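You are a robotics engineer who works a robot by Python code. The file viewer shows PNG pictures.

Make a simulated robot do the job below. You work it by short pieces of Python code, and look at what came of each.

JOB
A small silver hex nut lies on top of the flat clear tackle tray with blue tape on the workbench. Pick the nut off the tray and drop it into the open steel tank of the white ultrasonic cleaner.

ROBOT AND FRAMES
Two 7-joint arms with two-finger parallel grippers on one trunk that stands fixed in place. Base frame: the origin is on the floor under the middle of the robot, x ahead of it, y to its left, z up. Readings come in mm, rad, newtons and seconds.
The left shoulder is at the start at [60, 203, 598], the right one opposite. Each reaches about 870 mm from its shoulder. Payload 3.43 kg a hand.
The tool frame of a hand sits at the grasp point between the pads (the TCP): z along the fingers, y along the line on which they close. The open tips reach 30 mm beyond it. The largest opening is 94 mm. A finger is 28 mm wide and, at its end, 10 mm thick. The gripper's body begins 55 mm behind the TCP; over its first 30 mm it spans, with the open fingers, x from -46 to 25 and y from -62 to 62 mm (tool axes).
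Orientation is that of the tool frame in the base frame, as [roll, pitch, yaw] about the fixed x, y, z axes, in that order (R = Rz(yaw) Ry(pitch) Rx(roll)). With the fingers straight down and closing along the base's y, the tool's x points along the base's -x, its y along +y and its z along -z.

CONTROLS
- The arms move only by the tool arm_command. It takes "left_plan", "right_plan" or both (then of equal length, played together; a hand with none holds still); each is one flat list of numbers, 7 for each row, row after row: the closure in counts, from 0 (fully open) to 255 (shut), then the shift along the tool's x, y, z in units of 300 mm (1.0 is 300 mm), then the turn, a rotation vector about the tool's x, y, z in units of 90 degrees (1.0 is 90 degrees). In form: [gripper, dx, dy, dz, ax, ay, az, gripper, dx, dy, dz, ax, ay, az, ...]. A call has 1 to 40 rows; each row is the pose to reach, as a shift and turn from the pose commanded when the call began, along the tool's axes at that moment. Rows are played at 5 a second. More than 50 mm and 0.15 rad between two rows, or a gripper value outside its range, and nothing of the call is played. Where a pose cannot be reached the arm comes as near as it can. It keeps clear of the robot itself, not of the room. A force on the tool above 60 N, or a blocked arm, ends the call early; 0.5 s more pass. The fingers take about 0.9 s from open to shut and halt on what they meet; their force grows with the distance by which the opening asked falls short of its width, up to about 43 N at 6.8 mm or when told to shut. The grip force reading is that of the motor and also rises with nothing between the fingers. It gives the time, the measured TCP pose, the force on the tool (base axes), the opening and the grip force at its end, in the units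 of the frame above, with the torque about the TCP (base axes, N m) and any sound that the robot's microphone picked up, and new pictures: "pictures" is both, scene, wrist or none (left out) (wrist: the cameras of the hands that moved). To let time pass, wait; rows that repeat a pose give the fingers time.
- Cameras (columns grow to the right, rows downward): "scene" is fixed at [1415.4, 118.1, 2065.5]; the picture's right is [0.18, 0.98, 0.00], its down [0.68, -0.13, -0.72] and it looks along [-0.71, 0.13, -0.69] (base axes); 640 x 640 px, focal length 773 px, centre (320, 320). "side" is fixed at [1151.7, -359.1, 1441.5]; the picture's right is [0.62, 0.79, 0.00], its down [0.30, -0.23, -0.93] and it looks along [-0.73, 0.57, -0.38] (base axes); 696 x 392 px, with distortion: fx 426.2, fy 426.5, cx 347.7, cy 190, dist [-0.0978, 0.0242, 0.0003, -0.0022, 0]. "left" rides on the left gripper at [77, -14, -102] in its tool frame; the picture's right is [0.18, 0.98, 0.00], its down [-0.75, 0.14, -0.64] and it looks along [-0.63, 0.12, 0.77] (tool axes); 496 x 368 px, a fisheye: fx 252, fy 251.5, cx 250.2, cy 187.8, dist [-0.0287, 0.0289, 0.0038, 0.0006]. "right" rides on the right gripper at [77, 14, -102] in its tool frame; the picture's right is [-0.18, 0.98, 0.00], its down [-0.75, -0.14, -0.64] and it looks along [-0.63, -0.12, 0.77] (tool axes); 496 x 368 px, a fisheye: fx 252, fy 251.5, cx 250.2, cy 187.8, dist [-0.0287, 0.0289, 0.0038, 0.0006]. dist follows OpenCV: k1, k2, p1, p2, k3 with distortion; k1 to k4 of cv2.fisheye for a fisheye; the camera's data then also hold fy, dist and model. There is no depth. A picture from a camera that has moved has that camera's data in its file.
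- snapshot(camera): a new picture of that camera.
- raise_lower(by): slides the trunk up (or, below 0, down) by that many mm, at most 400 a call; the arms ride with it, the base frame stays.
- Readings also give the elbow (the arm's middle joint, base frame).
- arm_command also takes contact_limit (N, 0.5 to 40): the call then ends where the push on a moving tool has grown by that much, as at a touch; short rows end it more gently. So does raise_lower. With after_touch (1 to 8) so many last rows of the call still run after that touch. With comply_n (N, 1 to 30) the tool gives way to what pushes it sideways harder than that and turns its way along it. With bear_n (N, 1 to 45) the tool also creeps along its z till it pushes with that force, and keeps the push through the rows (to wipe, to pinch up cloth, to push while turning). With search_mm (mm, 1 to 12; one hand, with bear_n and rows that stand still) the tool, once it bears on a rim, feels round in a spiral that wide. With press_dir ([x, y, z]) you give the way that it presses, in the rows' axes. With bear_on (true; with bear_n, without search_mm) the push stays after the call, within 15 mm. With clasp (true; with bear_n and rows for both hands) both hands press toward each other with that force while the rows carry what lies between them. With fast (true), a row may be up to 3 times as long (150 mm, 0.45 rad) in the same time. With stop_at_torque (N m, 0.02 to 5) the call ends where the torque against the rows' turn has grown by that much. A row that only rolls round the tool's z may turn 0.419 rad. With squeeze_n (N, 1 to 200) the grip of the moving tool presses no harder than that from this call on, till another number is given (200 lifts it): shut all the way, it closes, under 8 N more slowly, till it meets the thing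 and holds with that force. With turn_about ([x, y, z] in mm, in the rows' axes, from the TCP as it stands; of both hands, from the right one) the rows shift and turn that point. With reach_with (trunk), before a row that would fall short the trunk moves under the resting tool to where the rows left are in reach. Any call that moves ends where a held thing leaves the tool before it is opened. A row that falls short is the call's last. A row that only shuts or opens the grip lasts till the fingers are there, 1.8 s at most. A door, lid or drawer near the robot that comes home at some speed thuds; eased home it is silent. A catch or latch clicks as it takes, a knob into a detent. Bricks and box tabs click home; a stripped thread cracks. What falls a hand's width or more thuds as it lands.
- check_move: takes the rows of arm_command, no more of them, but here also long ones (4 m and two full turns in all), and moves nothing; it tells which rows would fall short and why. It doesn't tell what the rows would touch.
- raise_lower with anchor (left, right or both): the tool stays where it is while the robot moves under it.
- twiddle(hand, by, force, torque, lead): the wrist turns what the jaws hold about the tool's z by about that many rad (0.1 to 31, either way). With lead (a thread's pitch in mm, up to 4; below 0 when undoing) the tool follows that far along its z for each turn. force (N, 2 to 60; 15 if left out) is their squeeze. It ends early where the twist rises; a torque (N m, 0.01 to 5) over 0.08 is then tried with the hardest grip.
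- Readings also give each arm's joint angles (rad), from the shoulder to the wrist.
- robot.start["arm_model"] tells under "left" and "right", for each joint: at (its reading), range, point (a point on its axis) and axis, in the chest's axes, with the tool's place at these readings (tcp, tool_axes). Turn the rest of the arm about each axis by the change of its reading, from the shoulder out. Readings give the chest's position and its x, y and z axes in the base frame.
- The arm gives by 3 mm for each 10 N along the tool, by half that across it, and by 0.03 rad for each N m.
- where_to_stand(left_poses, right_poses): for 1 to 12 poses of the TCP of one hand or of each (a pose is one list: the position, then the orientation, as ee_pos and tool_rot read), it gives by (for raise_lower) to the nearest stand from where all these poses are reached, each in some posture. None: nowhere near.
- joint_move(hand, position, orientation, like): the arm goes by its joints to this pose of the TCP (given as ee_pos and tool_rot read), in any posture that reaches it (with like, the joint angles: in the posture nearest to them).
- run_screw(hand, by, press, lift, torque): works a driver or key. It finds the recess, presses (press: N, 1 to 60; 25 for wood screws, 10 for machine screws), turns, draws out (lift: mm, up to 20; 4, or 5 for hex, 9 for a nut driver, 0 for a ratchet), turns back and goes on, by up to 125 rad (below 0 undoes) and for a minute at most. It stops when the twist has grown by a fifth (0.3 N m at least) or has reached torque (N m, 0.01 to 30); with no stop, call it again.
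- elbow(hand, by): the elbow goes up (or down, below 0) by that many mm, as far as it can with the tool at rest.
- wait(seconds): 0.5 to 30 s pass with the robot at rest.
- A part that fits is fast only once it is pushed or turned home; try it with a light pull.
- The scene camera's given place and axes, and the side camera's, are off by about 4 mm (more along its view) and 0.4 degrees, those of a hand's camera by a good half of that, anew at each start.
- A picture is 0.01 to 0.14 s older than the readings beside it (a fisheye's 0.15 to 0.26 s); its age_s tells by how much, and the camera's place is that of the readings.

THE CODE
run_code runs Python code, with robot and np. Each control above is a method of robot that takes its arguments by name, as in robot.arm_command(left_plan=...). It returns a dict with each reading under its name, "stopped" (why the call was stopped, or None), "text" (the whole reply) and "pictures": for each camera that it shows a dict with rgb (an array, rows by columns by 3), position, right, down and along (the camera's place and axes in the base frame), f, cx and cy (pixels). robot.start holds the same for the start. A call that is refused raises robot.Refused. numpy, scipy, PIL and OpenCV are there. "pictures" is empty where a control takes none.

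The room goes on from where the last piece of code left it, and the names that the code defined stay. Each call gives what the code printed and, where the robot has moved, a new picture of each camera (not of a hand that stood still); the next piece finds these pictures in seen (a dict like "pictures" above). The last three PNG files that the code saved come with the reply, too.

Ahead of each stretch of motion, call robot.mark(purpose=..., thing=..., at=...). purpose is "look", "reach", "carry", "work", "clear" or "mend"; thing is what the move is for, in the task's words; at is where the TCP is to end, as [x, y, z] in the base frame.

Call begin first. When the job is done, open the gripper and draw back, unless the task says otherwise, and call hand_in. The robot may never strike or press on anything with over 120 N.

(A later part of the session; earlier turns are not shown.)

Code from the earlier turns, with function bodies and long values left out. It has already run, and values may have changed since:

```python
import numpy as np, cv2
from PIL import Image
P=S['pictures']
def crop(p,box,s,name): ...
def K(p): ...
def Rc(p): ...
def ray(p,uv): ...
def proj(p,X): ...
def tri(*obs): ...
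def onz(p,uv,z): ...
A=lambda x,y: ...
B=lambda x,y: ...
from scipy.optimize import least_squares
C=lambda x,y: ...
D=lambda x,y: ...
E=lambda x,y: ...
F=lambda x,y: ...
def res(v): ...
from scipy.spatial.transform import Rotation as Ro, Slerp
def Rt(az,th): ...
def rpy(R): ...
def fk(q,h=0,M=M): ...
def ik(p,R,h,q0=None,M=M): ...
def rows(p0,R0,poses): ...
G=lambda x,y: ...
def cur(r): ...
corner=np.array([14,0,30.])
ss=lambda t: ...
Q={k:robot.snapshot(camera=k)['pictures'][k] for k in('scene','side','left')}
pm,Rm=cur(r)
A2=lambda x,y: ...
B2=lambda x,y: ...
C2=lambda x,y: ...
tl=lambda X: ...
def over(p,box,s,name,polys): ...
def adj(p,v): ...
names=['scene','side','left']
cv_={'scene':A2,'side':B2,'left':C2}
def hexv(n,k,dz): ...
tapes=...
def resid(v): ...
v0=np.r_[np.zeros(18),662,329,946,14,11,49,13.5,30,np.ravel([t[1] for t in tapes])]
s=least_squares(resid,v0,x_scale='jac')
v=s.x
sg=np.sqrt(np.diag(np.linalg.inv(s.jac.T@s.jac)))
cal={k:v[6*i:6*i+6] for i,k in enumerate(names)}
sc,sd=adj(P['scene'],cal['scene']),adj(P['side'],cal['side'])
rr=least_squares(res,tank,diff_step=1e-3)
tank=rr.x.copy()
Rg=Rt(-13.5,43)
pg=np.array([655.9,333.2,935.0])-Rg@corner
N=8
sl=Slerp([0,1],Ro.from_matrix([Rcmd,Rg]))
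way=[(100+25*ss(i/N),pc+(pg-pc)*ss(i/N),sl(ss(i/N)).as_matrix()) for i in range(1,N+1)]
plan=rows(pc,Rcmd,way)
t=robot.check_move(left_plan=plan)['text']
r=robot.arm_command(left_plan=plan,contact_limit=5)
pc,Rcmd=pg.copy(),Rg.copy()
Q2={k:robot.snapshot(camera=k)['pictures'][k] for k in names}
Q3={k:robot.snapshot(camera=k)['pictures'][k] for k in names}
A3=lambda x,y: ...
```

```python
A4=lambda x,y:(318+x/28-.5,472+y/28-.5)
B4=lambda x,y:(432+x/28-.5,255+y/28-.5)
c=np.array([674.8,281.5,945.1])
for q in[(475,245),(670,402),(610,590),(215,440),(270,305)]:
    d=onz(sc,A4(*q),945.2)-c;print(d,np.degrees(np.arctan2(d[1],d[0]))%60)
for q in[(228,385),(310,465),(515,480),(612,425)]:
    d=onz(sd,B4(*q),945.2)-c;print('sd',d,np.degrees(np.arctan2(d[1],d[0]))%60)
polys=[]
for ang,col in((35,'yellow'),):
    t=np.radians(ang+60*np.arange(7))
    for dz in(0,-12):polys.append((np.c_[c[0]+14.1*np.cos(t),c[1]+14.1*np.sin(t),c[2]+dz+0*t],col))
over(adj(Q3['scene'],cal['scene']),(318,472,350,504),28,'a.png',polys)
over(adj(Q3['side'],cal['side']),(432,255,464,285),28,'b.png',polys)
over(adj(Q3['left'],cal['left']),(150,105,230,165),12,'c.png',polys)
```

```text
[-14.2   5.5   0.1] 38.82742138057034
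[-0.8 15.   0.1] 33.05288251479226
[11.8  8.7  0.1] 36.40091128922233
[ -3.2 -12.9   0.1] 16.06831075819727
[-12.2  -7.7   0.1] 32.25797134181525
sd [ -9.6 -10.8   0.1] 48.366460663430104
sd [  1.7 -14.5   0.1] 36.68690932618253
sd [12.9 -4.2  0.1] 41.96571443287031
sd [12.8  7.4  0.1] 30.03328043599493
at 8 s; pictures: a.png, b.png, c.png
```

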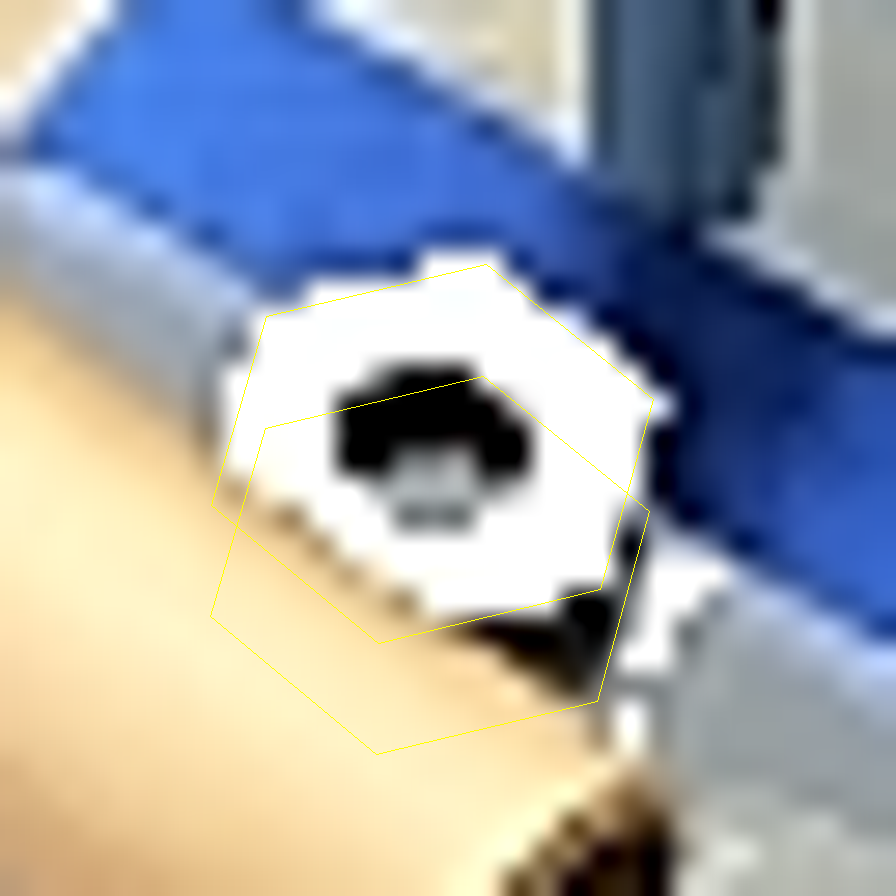

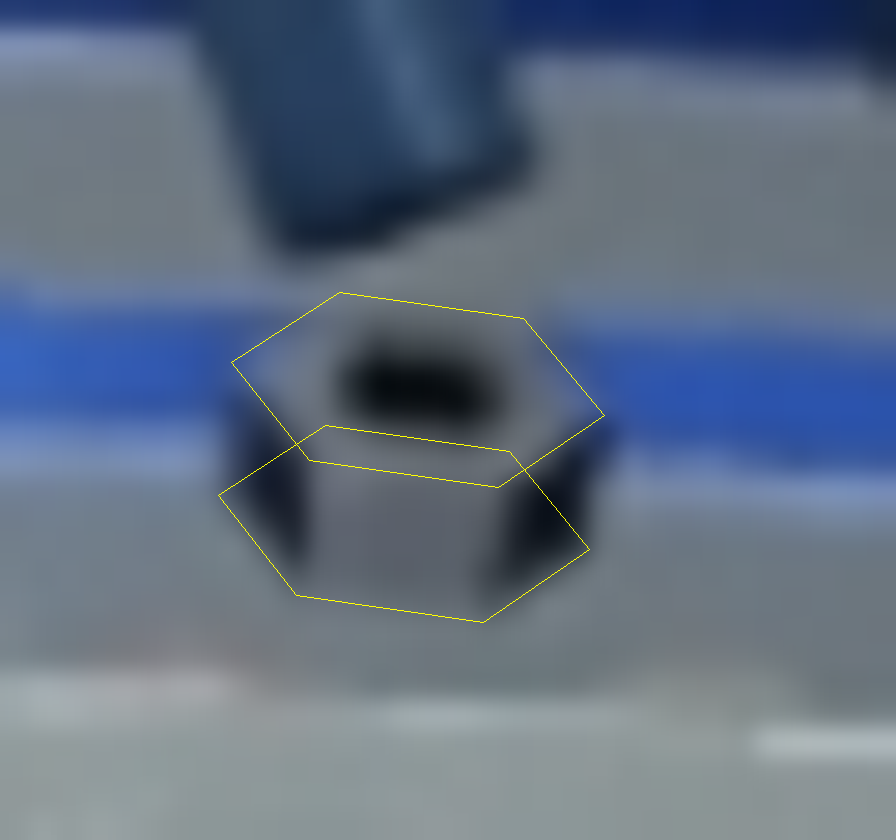

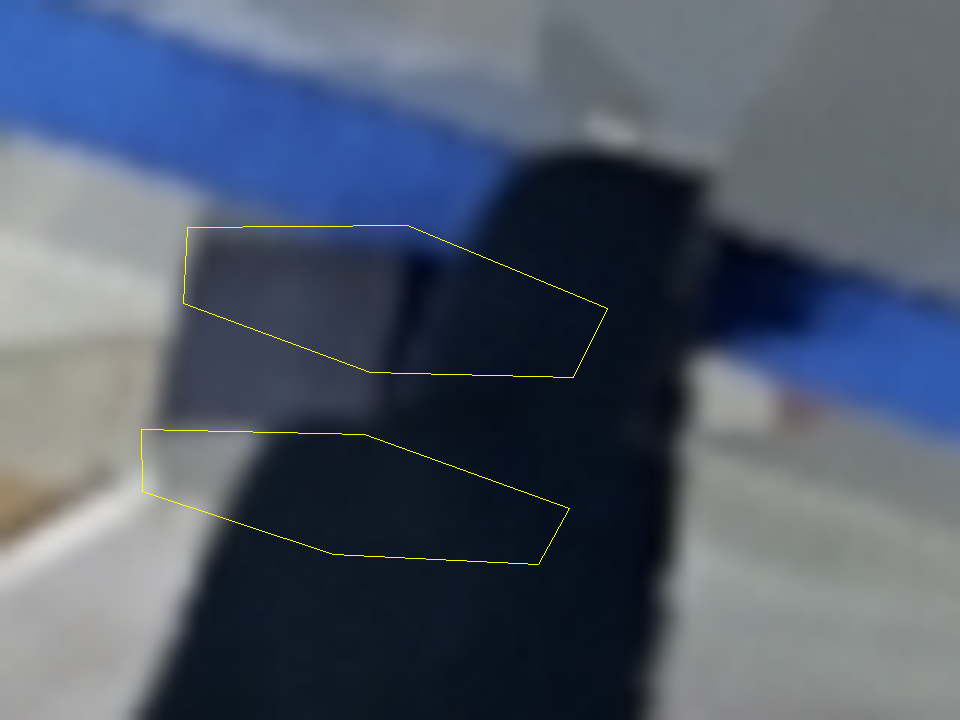

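```python
Rg=Rt(-23.5,46)
c0=pc+Rcmd@corner;c1=np.array([675.0,281.8,935.3])
N=11;sl=Slerp([0,1],Ro.from_matrix([Rcmd,Rg]));way=[]
def bez(P_,s):
    P_=[np.array(p,float) for p in P_]
    while len(P_)>1:P_=[a+(b-a)*s for a,b in zip(P_,P_[1:])]
    return P_[0]
for i in range(1,N+1):
    s_=ss(i/N);R=sl(s_).as_matrix();cc=bez([c0,c0+[-6,-3,28],c1+[-14,4,30],c1],s_)
    way.append((125,cc-R@corner,R));print(cc)
plan=rows(pc,Rcmd,way);pg=way[-1][1]
t=robot.check_move(left_plan=plan)['text'];print(t,pg)
assert 'every row' in t
robot.mark(purpose='mend',thing='small silver hex nut',at=[float(x) for x in pg])
r=robot.arm_command(left_plan=plan,contact_limit=5);print(r['stopped'],r['text'])
pc,Rcmd=pg.copy(),Rg.copy()
Q2={k:robot.snapshot(camera=k)['pictures'][k] for k in names}
crop(Q2['scene'],(295,430,385,520),10,'a.png')
crop(Q2['side'],(405,210,495,300),10,'b.png')
crop(Q2['left'],(150,40,370,220),5,'c.png')
```

```text
[655.508 332.924 936.915]
[654.712 331.526 941.731]
[654.237 327.915 947.726]
[654.738 321.498 953.102]
[656.553 312.728 956.367]
[659.624 303.008 956.628]
[663.549 294.132 953.775]
[667.708 287.533 948.542]
[671.415 283.712 942.412]
[674.027 282.144 937.344]
[675.  281.8 935.3]
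every row is in reach [664.128 286.527 966.211]
None t: 12.8
left_ee_pos: [663.5, 285.0, 967.8]
left_tool_rot: [3.135, 0.803, 2.727]
left_wrist_force: [0.6, -0.4, 0.8]
left_wrist_torque: [0.0, -0.02, 0.03]
left_width: 49.9
left_grip_force: 0.1
left_joint angles: [0.377, 0.559, 0.953, 0.742, -0.654, 1.293, -0.284]
left_elbow: [258.0, 341.7, 943.0]
right_ee_pos: [423.3, -202.1, 952.1]
right_tool_rot: [-3.141, -0.002, 3.142]
right_wrist_force: [0.3, 0.6, -0.2]
right_wrist_torque: [0.0, 0.04, -0.03]
right_width: 93.6
right_grip_force: 0.0
right_joint angles: [-0.391, 0.171, 0.031, 1.18, -0.346, 1.92, 0.323]
right_elbow: [147.5, -282.6, 1019.3]
left joints allow a turn about the tool's z of: [2.793, -3.491]
trunk travel left (down, up): [-248.0, 2.0]
chest position: [1.4, 0.6, 692.6]
chest axes: [[1.0, 0.0, -0.0024], [0.0, 1.0, -0.0004], [0.0024, 0.0004, 1.0]]
at 13 s; pictures: scene, left, side, a.png, b.png, c.png
```

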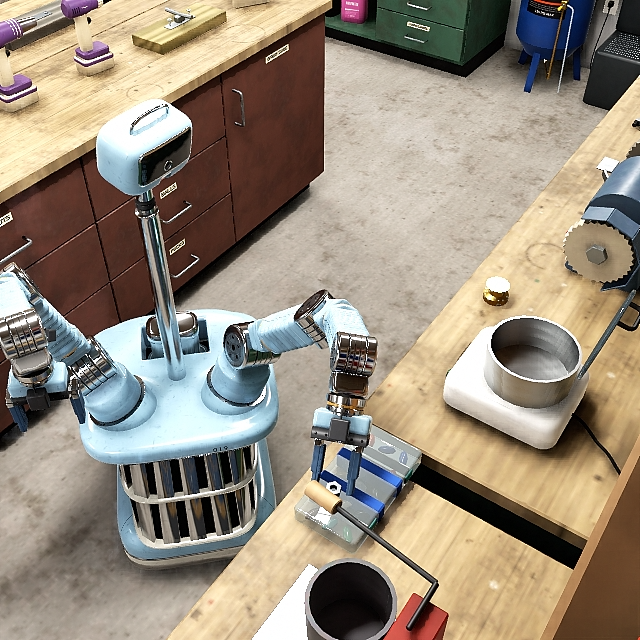

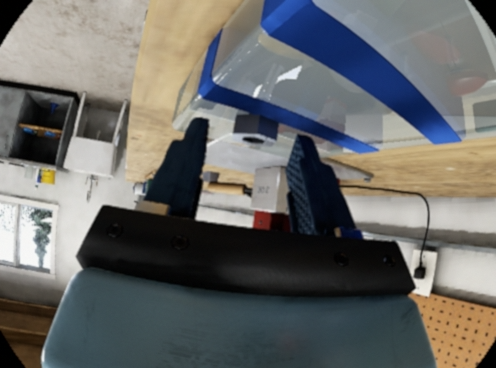

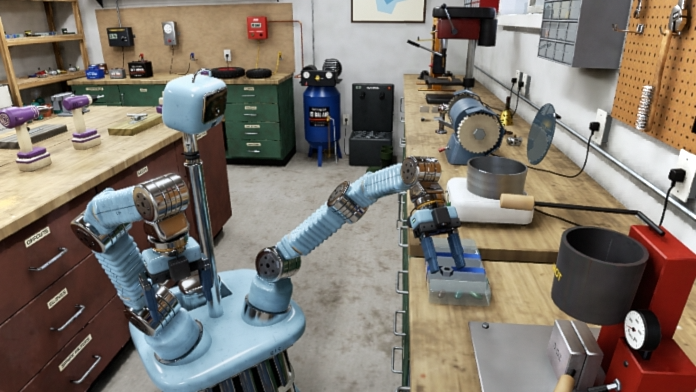

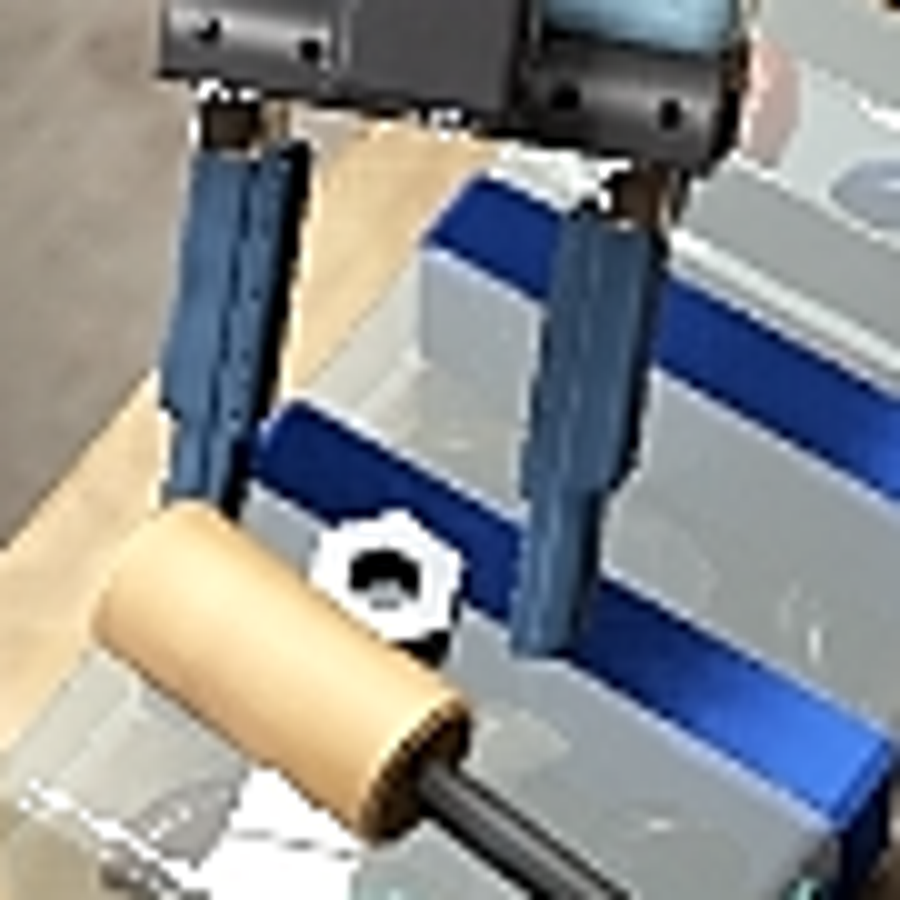

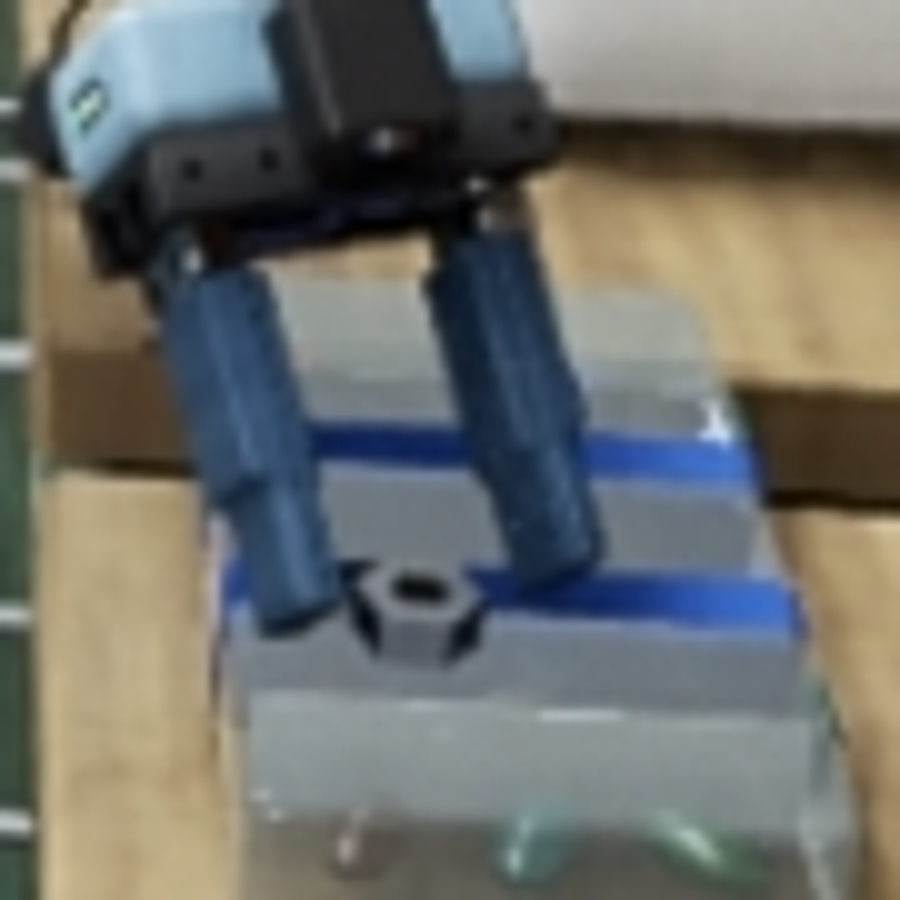

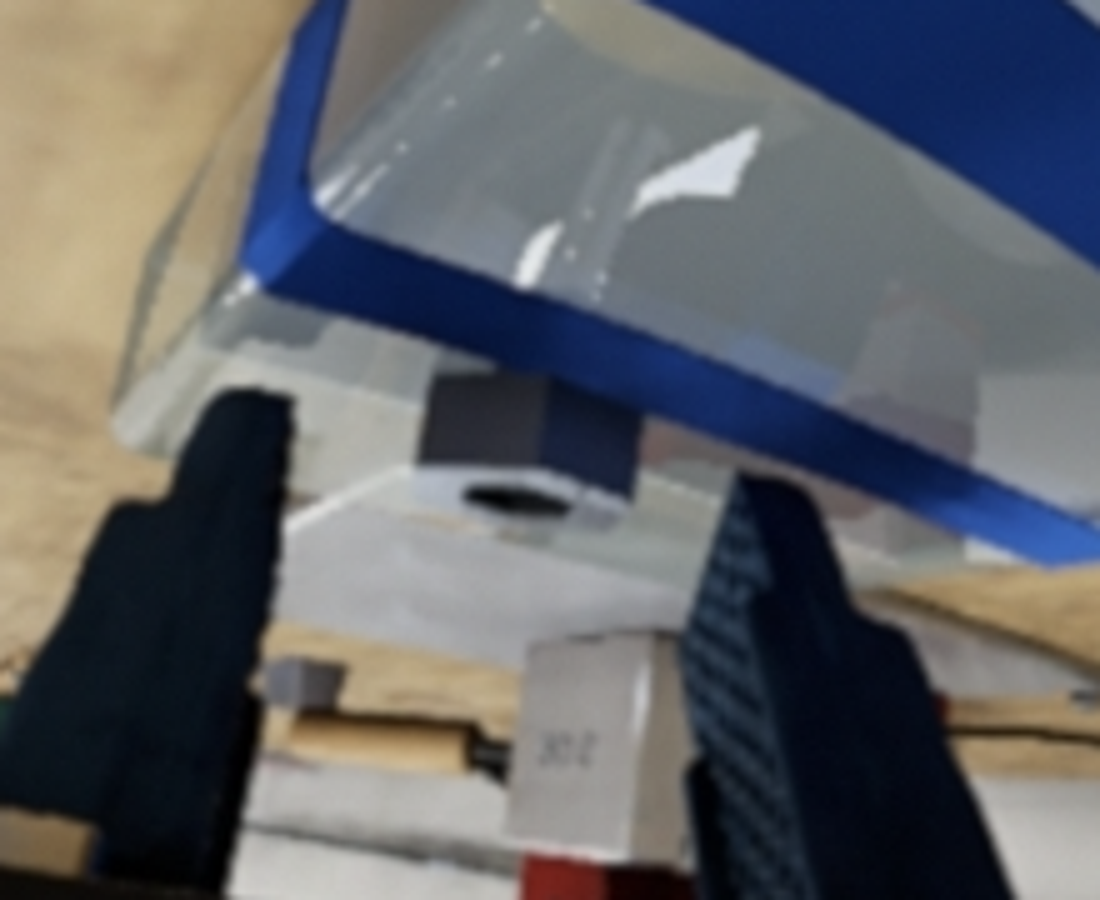

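```python
pg=pc+np.array([0.7,1.3,-1.6])
plan=rows(pc,Rcmd,[(160,pg,Rcmd),(255,pg,Rcmd)])
robot.mark(purpose='reach',thing='small silver hex nut',at=[float(x) for x in pg])
r=robot.arm_command(left_plan=plan,squeeze_n=20);print(r['stopped'],r['text'])
pc=pg.copy()
Q2={k:robot.snapshot(camera=k)['pictures'][k] for k in names}
crop(Q2['scene'],(420,260,640,480),4,'a.png')
crop(Q2['side'],(405,210,495,300),10,'b.png')
crop(Q2['left'],(150,40,370,220),5,'c.png')
```

```text
None t: 14.7
left_ee_pos: [663.7, 287.3, 966.2]
left_tool_rot: [-3.14, 0.801, 2.73]
left_wrist_force: [0.9, -0.9, 2.2]
left_wrist_torque: [0.0, 0.0, 0.0]
left_width: 23.4
left_grip_force: 16.6
left_joint angles: [0.379, 0.56, 0.951, 0.74, -0.651, 1.295, -0.286]
left_elbow: [258.5, 338.8, 937.8]
right_ee_pos: [423.3, -202.2, 952.0]
right_tool_rot: [-3.141, -0.002, 3.142]
right_wrist_force: [-0.8, -1.1, -0.1]
right_wrist_torque: [-0.01, -0.01, 0.02]
right_width: 93.6
right_grip_force: 0.1
right_joint angles: [-0.391, 0.171, 0.031, 1.18, -0.346, 1.92, 0.323]
right_elbow: [147.5, -282.6, 1019.3]
left joints allow a turn about the tool's z of: [2.793, -3.491]
trunk travel left (down, up): [-248.0, 2.0]
chest position: [1.4, 0.5, 692.6]
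chest axes: [[1.0, 0.0, -0.0023], [0.0, 1.0, -0.0003], [0.0023, 0.0003, 1.0]]
at 15 s; pictures: scene, left, side, a.png, b.png, c.png
```

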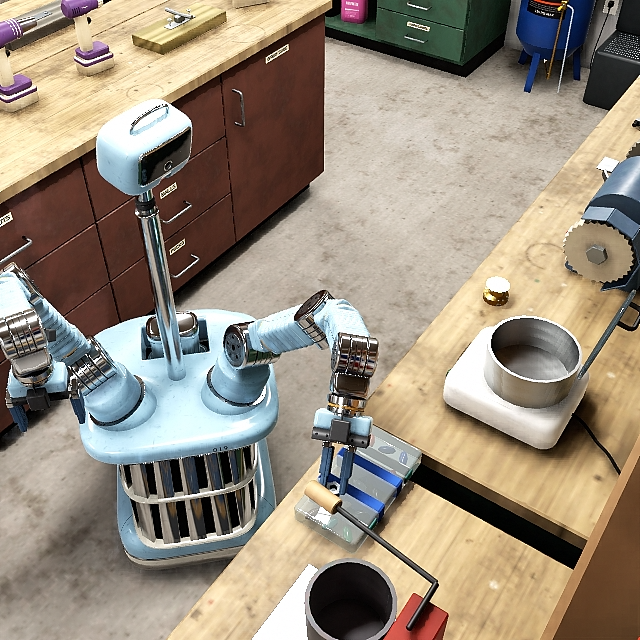

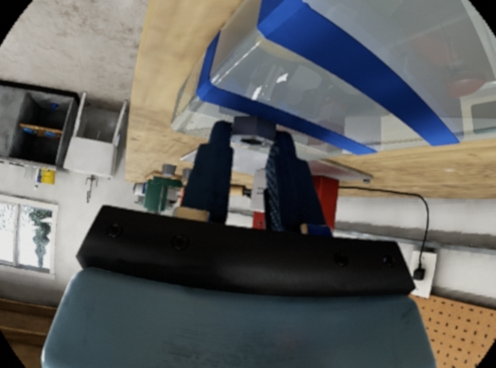

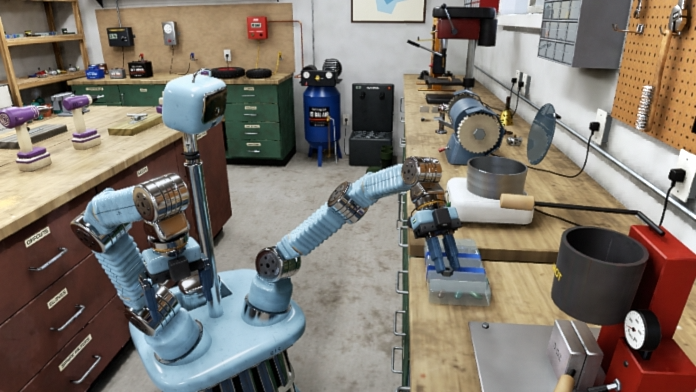

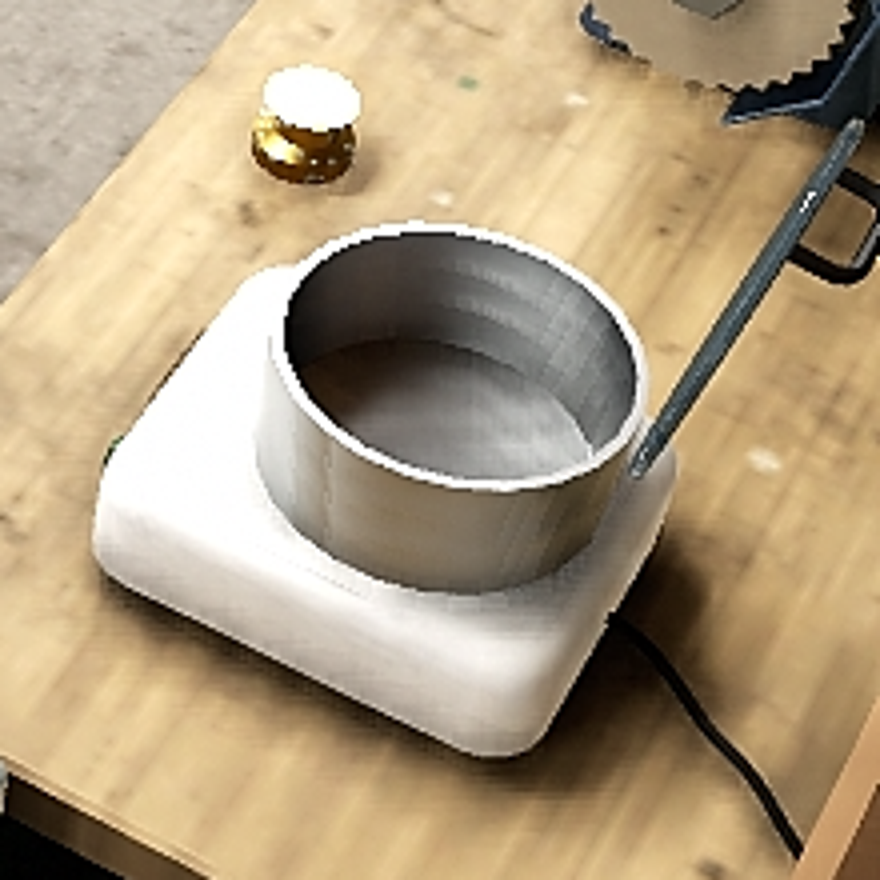

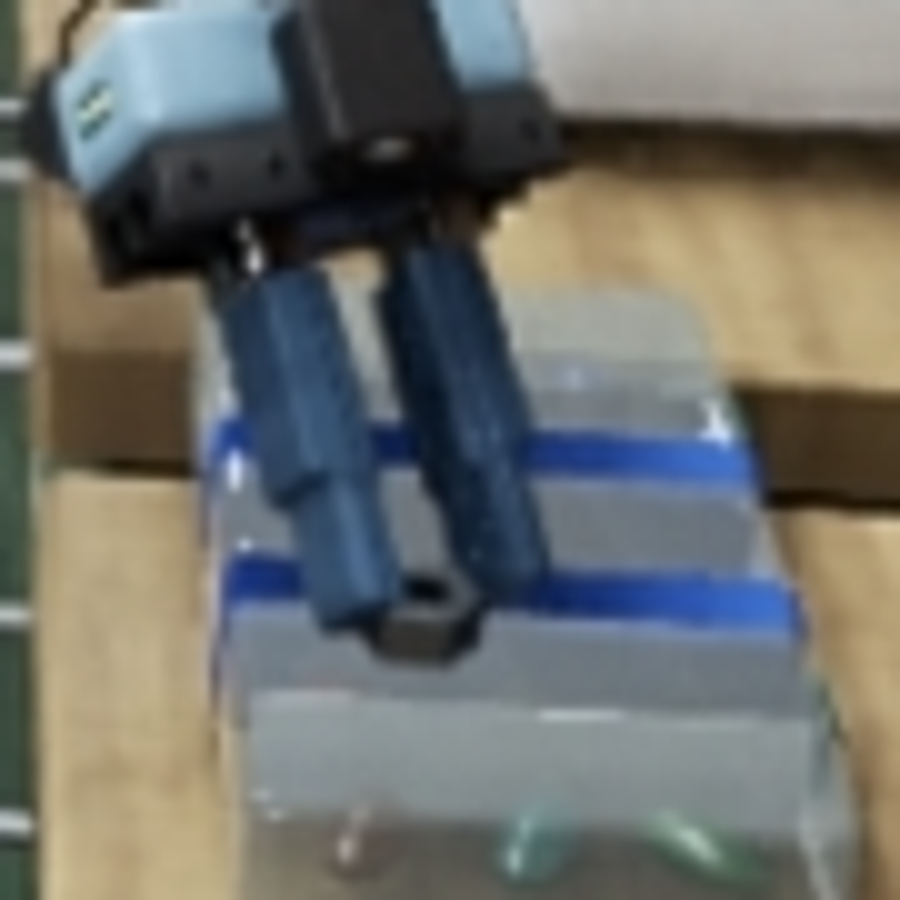

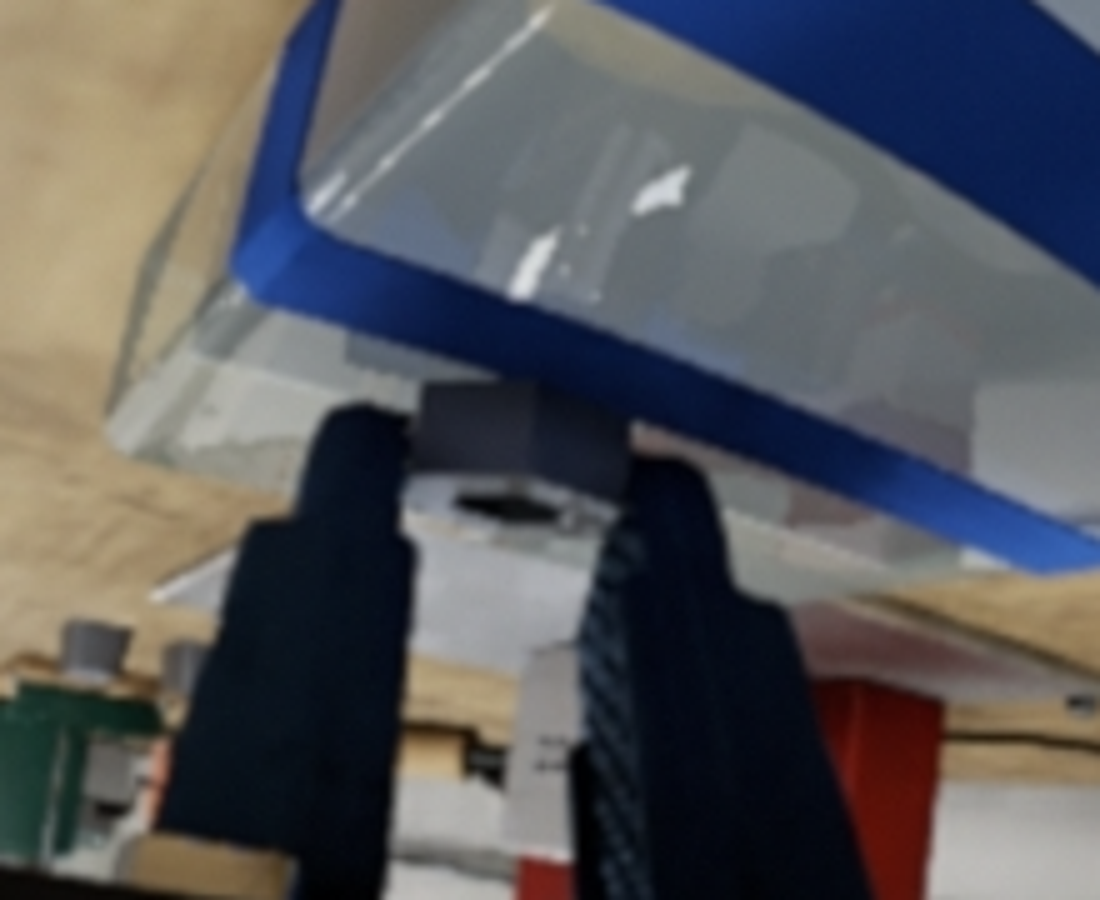

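```python
nt=np.array([11,0,27.])
def box(x,y,z,n=5):
    g=np.stack(np.meshgrid(*[np.linspace(a,b,max(2,int((b-a)/n)+1)) for a,b in(x,y,z)]),-1);return g.reshape(-1,3)
def parts(w,nut=True):
    d={'fing':np.r_[box((-14,14),(w/2,w/2+18),(-55,30),3),box((-14,14),(-w/2-18,-w/2),(-55,30),3)],
       'body':box((-46,25),(-62,62),(-110,-55)),'cam':box((55,102),(-38,10),(-135,-88)),'wrist':box((-42,42),(-45,45),(-245,-110),10)}
    if nut:d['nut']=box((-3,25),(-12,12),(13,41))
    return d
u=np.array([1,1])/2**.5;w_=np.array([-1,1])/2**.5
def clear(p,R,pp):
    o={}
    for k,X in pp.items():
        W=X@R.T+p;d=W[:,:2]-tank[:2];rad=np.linalg.norm(d,axis=1)
        wall=np.hypot(np.maximum(np.abs(rad-82)-3,0),np.maximum(W[:,2]-tank[2],0))
        a,b=d@u,d@w_
        base=np.sqrt(np.maximum(np.abs(a+20)-120,0)**2+np.maximum(np.abs(b)-105,0)**2+np.maximum(W[:,2]-976,0)**2)
        o[k]=round(float(min(wall.min(),base.min())))
    return o
n0=pc+Rcmd@nt
n1=np.r_[tank[:2]-u*17,1042]
ctrl=[n0,n0+[-12,5,120],[590,440,1100],[505,590,1120],n1+[-12,-18,75],n1]
dense=np.array([bez(ctrl,s_) for s_ in np.linspace(0,1,400)]);L=np.r_[0,np.cumsum(np.linalg.norm(np.diff(dense,axis=0),axis=1))]
N=20;way=[];q=np.array(r['left_joint angles']);pp=parts(24)
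for i in range(1,N+1):
    l=ss(i/N);s_=np.interp(l*L[-1],L,np.linspace(0,1,400));n=bez(ctrl,s_)
    az,th=bez([[-23.5,46],[-22,60],[5,66],[36,68],[47,69],[47,61.5]],s_)
    R=Rt(az,th);p=n-R@nt;way.append((255,p,R));q,e=ik(p,R,95,q)
    print(n.round(),round(az),round(th),round(np.linalg.norm(p-205*R[:,2]-[61,203,694])),q.round(2),round(e,1),clear(p,R,pp))
plan=rows(pc,Rcmd,way)
print(robot.check_move(left_plan=plan)['text'])
```

```text
[675. 283. 942.] -23 46 642 [ 0.39  0.57  0.95  0.74 -0.65  1.29 -0.29] 0.0 {'fing': 231, 'body': 181, 'cam': 155, 'wrist': 158, 'nut': 276}
[674. 285. 953.] -23 48 643 [ 0.38  0.56  0.96  0.72 -0.64  1.29 -0.29] 0.0 {'fing': 229, 'body': 180, 'cam': 154, 'wrist': 159, 'nut': 274}
[670. 289. 969.] -22 50 644 [ 0.38  0.54  0.97  0.7  -0.64  1.28 -0.29] 0.0 {'fing': 225, 'body': 177, 'cam': 153, 'wrist': 161, 'nut': 268}
[665. 298. 989.] -21 52 645 [ 0.4   0.51  0.97  0.69 -0.63  1.27 -0.28] 0.0 {'fing': 217, 'body': 172, 'cam': 150, 'wrist': 161, 'nut': 258}
[ 655.  313. 1010.] -18 55 645 [ 0.43  0.47  0.98  0.7  -0.62  1.24 -0.25] 0.0 {'fing': 205, 'body': 165, 'cam': 148, 'wrist': 159, 'nut': 242}
[ 644.  335. 1030.] -14 57 643 [ 0.49  0.42  0.98  0.73 -0.61  1.2  -0.22] 0.0 {'fing': 191, 'body': 158, 'cam': 143, 'wrist': 153, 'nut': 222}
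[ 629.  361. 1048.] -9 59 640 [ 0.55  0.36  0.97  0.76 -0.59  1.16 -0.18] 0.0 {'fing': 176, 'body': 149, 'cam': 134, 'wrist': 148, 'nut': 199}
[ 614.  391. 1063.] -3 61 638 [ 0.62  0.29  0.96  0.78 -0.57  1.12 -0.13] 0.0 {'fing': 163, 'body': 138, 'cam': 126, 'wrist': 146, 'nut': 175}
[ 597.  424. 1076.] 3 63 636 [ 0.69  0.24  0.94  0.8  -0.57  1.08 -0.09] 0.0 {'fing': 150, 'body': 132, 'cam': 121, 'wrist': 149, 'nut': 153}
[ 580.  458. 1086.] 10 64 635 [ 0.75  0.19  0.9   0.81 -0.57  1.05 -0.04] 0.0 {'fing': 131, 'body': 117, 'cam': 119, 'wrist': 155, 'nut': 134}
[ 562.  493. 1094.] 16 65 635 [ 0.78  0.16  0.87  0.81 -0.59  1.04  0.01] 0.0 {'fing': 97, 'body': 105, 'cam': 119, 'wrist': 149, 'nut': 109}
[ 546.  528. 1100.] 23 66 637 [ 0.8   0.15  0.83  0.79 -0.64  1.03  0.06] 0.0 {'fing': 69, 'body': 97, 'cam': 118, 'wrist': 145, 'nut': 75}
[ 531.  562. 1102.] 29 67 640 [ 0.81  0.15  0.79  0.76 -0.7   1.03  0.12] 0.0 {'fing': 53, 'body': 92, 'cam': 114, 'wrist': 140, 'nut': 47}
[ 517.  594. 1102.] 35 67 644 [ 0.8   0.17  0.75  0.71 -0.78  1.05  0.17] 0.0 {'fing': 50, 'body': 88, 'cam': 107, 'wrist': 134, 'nut': 35}
[ 507.  623. 1097.] 40 66 648 [ 0.78  0.2   0.72  0.66 -0.84  1.06  0.2 ] 0.0 {'fing': 45, 'body': 81, 'cam': 98, 'wrist': 125, 'nut': 31}
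[ 500.  648. 1086.] 44 66 650 [ 0.77  0.23  0.69  0.62 -0.89  1.08  0.23] 0.0 {'fing': 38, 'body': 68, 'cam': 85, 'wrist': 113, 'nut': 34}
[ 498.  665. 1071.] 46 64 651 [ 0.78  0.26  0.67  0.61 -0.9   1.08  0.25] 0.0 {'fing': 34, 'body': 51, 'cam': 70, 'wrist': 97, 'nut': 33}
[ 499.  673. 1056.] 47 63 650 [ 0.8   0.27  0.66  0.62 -0.89  1.08  0.26] 0.0 {'fing': 27, 'body': 36, 'cam': 57, 'wrist': 84, 'nut': 37}
[ 500.  677. 1046.] 47 62 649 [ 0.82  0.27  0.66  0.64 -0.88  1.08  0.26] 0.0 {'fing': 20, 'body': 27, 'cam': 48, 'wrist': 77, 'nut': 40}
[ 501.  678. 1042.] 47 62 649 [ 0.82  0.27  0.66  0.65 -0.88  1.07  0.26] 0.0 {'fing': 18, 'body': 23, 'cam': 46, 'wrist': 74, 'nut': 41}
every row is in reach
at 15 s; pictures: scene, side
```

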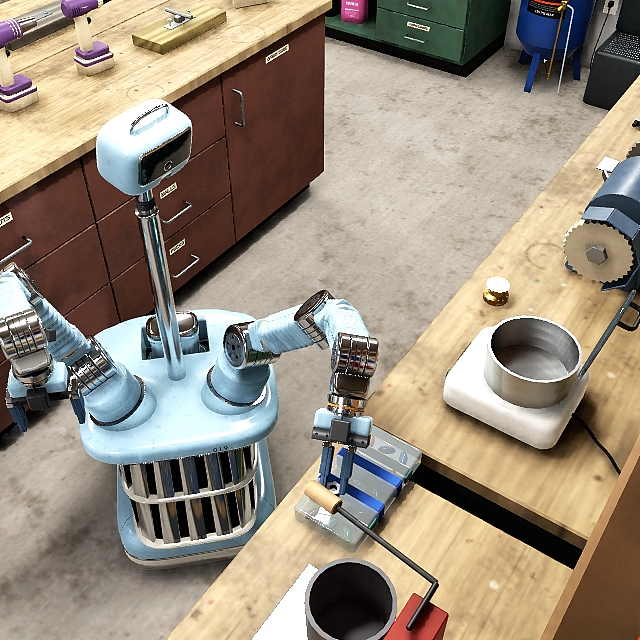

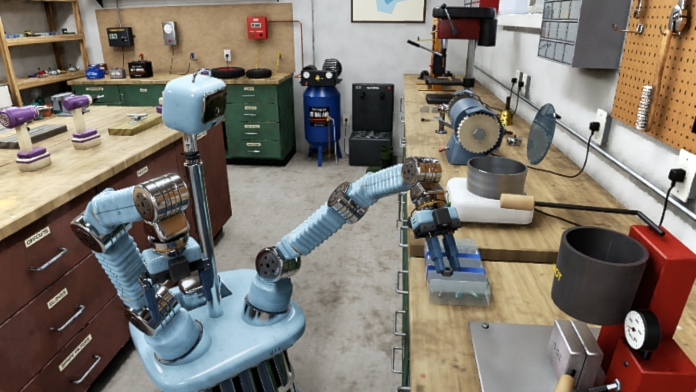

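```python
n1=np.r_[tank[:2]-u*16,1037]
ctrl=[n0,n0+[-12,5,120],[590,440,1100],[505,590,1120],n1+[-12,-18,78],n1]
dense=np.array([bez(ctrl,s_) for s_ in np.linspace(0,1,400)]);L=np.r_[0,np.cumsum(np.linalg.norm(np.diff(dense,axis=0),axis=1))]
way=[]
for i in range(1,N+1):
    l=ss(i/N);s_=np.interp(l*L[-1],L,np.linspace(0,1,400));n=bez(ctrl,s_)
    az,th=bez([[-23.5,46],[-22,60],[5,66],[36,68],[47,69],[47,60.7]],s_)
    R=Rt(az,th);way.append((255,n-R@nt,R))
cl=min(min(clear(p,R,pp).values()) for _,p,R in way);print(cl)
plan=rows(pc,Rcmd,way)
t=robot.check_move(left_plan=plan)['text'];print(t)
assert 'every row' in t and cl>=12
robot.mark(purpose='carry',thing='small silver hex nut',at=[float(x) for x in way[-1][1]])
r=robot.arm_command(left_plan=plan);print(r['stopped'],r['text'])
pc,Rcmd=way[-1][1:];print(pc)
Q2={k:robot.snapshot(camera=k)['pictures'][k] for k in names}
crop(Q2['scene'],(420,260,640,480),4,'a.png')
crop(Q2['side'],(400,100,570,240),6,'b.png')
```

```text
15
every row is in reach
None t: 19.7
left_ee_pos: [489.4, 663.5, 1061.9]
left_tool_rot: [3.141, 1.059, -2.319]
left_wrist_force: [0.2, -0.9, -1.2]
left_wrist_torque: [-0.02, -0.03, 0.02]
left_width: 23.4
left_grip_force: 16.7
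left_joint angles: [0.792, 0.272, 0.627, 0.632, -0.866, 1.093, 0.258]
left_elbow: [160.9, 380.8, 970.8]
right_ee_pos: [423.3, -201.6, 952.2]
right_tool_rot: [-3.14, -0.002, 3.142]
right_wrist_force: [-0.6, 0.2, 0.9]
right_wrist_torque: [0.01, -0.02, -0.03]
right_width: 93.6
right_grip_force: 0.1
right_joint angles: [-0.391, 0.173, 0.031, 1.178, -0.346, 1.92, 0.323]
right_elbow: [147.5, -282.6, 1019.3]
left joints allow a turn about the tool's z of: [3.316, -2.793]
trunk travel left (down, up): [-248.0, 2.0]
chest position: [1.1, 0.9, 692.5]
chest axes: [[1.0, 0.0, -0.0019], [0.0, 1.0, -0.0009], [0.0019, 0.0009, 1.0]]
[ 489.38   665.171 1059.806]
at 20 s; pictures: scene, left, side, a.png, b.png
```

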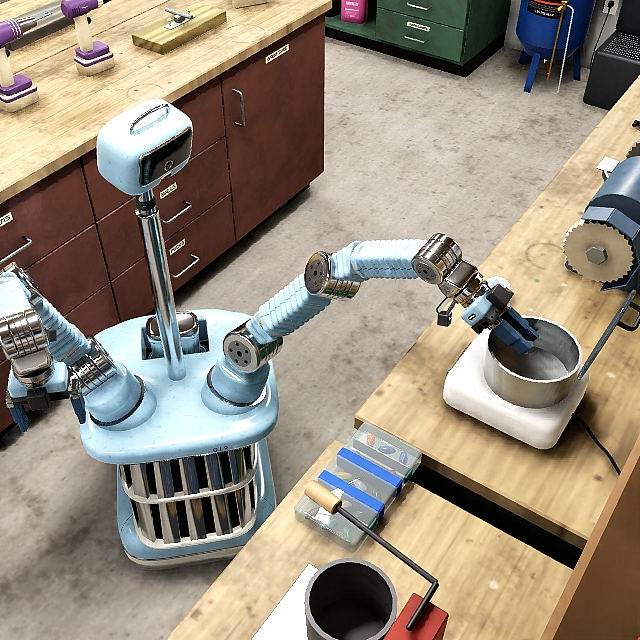

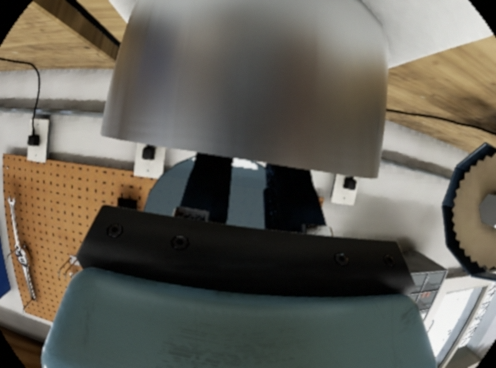

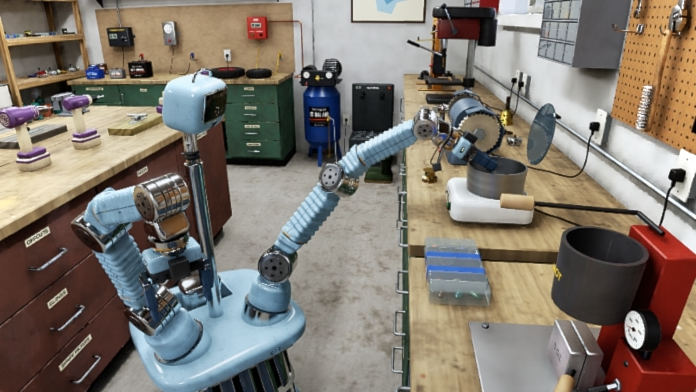

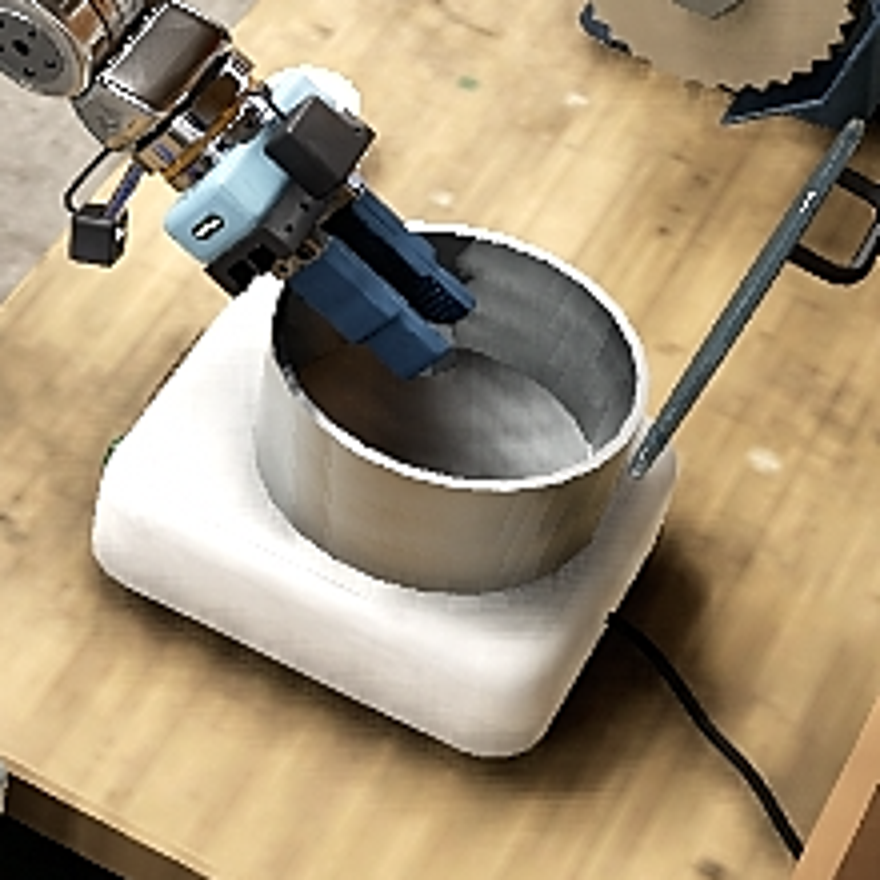

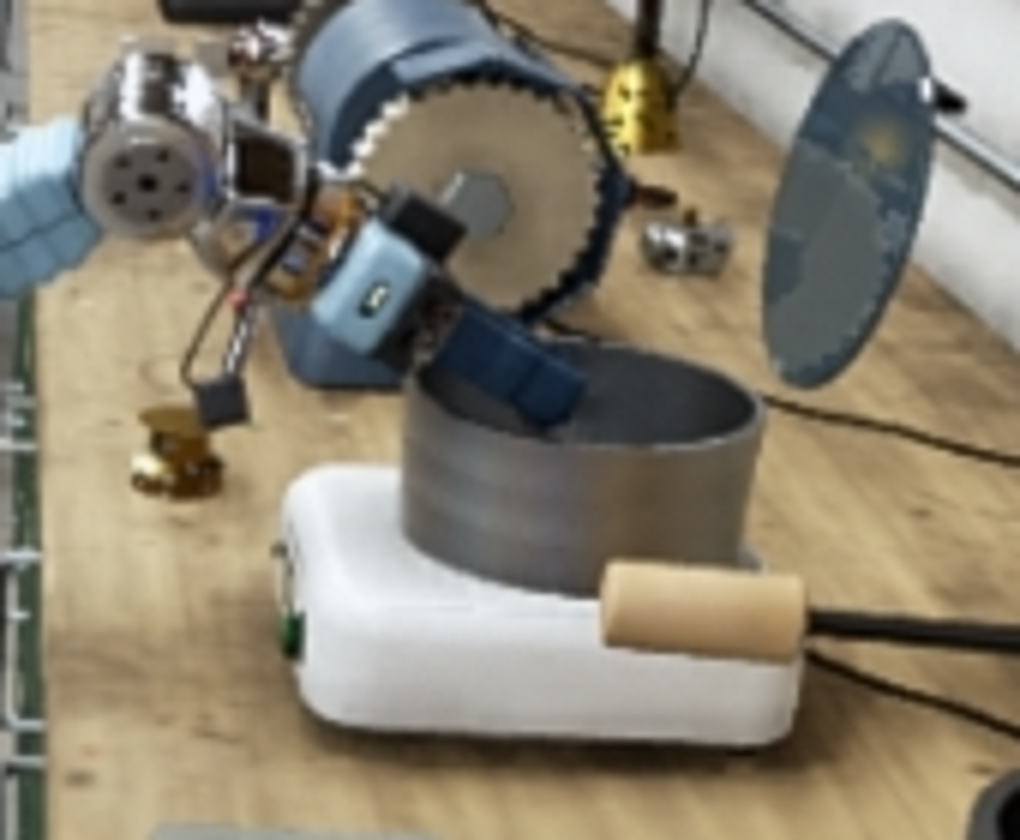

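```python
zt=Rcmd[:,2];pe=pc-zt*140+[0,0,10]
way=[(130,pc,Rcmd)]
N2=8
for i in range(1,N2+1):
    s_=ss(i/N2);p=bez([pc,pc-zt*45+[0,0,22],pe],s_)
    way.append((130*(1-ss(np.clip((i-2)/(N2-3),0,1))),p,Rcmd))
cl=[min(clear(p,R,parts(94*(1-g/255)+3,False)).values()) for g,p,R in way];print(cl)
plan=rows(pc,Rcmd,way)
t=robot.check_move(left_plan=plan)['text'];print(t)
assert 'every row' in t and min(cl)>=9
robot.mark(purpose='clear',thing='small silver hex nut',at=[float(x) for x in pe])
r=robot.arm_command(left_plan=plan);print(r['stopped'],r['text'])
pc=pe
Q2={k:robot.snapshot(camera=k)['pictures'][k] for k in names}
crop(Q2['scene'],(470,295,600,425),7,'a.png')
d=np.abs(Q2['scene']['rgb'].astype(int)-P['scene']['rgb']).clip(0,85)*3
Image.fromarray(d.astype(np.uint8)).save('b.png')
```

```text
[11, 13, 16, 19, 26, 42, 63, 81, 87]
every row is in reach
None t: 22.2
left_ee_pos: [404.6, 574.3, 1139.8]
left_tool_rot: [3.14, 1.059, -2.323]
left_wrist_force: [0.1, 0.3, 0.2]
left_wrist_torque: [0.01, 0.02, -0.01]
left_width: 93.9
left_grip_force: 0.1
left_joint angles: [0.799, -0.021, 0.602, 0.784, -0.735, 1.232, 0.265]
left_elbow: [91.5, 322.2, 1019.1]
right_ee_pos: [423.5, -201.8, 952.0]
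right_tool_rot: [-3.14, -0.002, 3.142]
right_wrist_force: [-0.5, -0.6, 1.1]
right_wrist_torque: [0.0, -0.01, -0.04]
right_width: 93.6
right_grip_force: 0.1
right_joint angles: [-0.389, 0.173, 0.03, 1.176, -0.346, 1.92, 0.323]
right_elbow: [147.6, -279.5, 1015.3]
left joints allow a turn about the tool's z of: [3.142, -2.618]
trunk travel left (down, up): [-248.0, 2.0]
chest position: [1.0, 0.8, 692.5]
chest axes: [[1.0, 0.0, -0.0017], [0.0, 1.0, -0.0007], [0.0017, 0.0007, 1.0]]
at 22 s; pictures: scene, left, side, a.png, b.png
```

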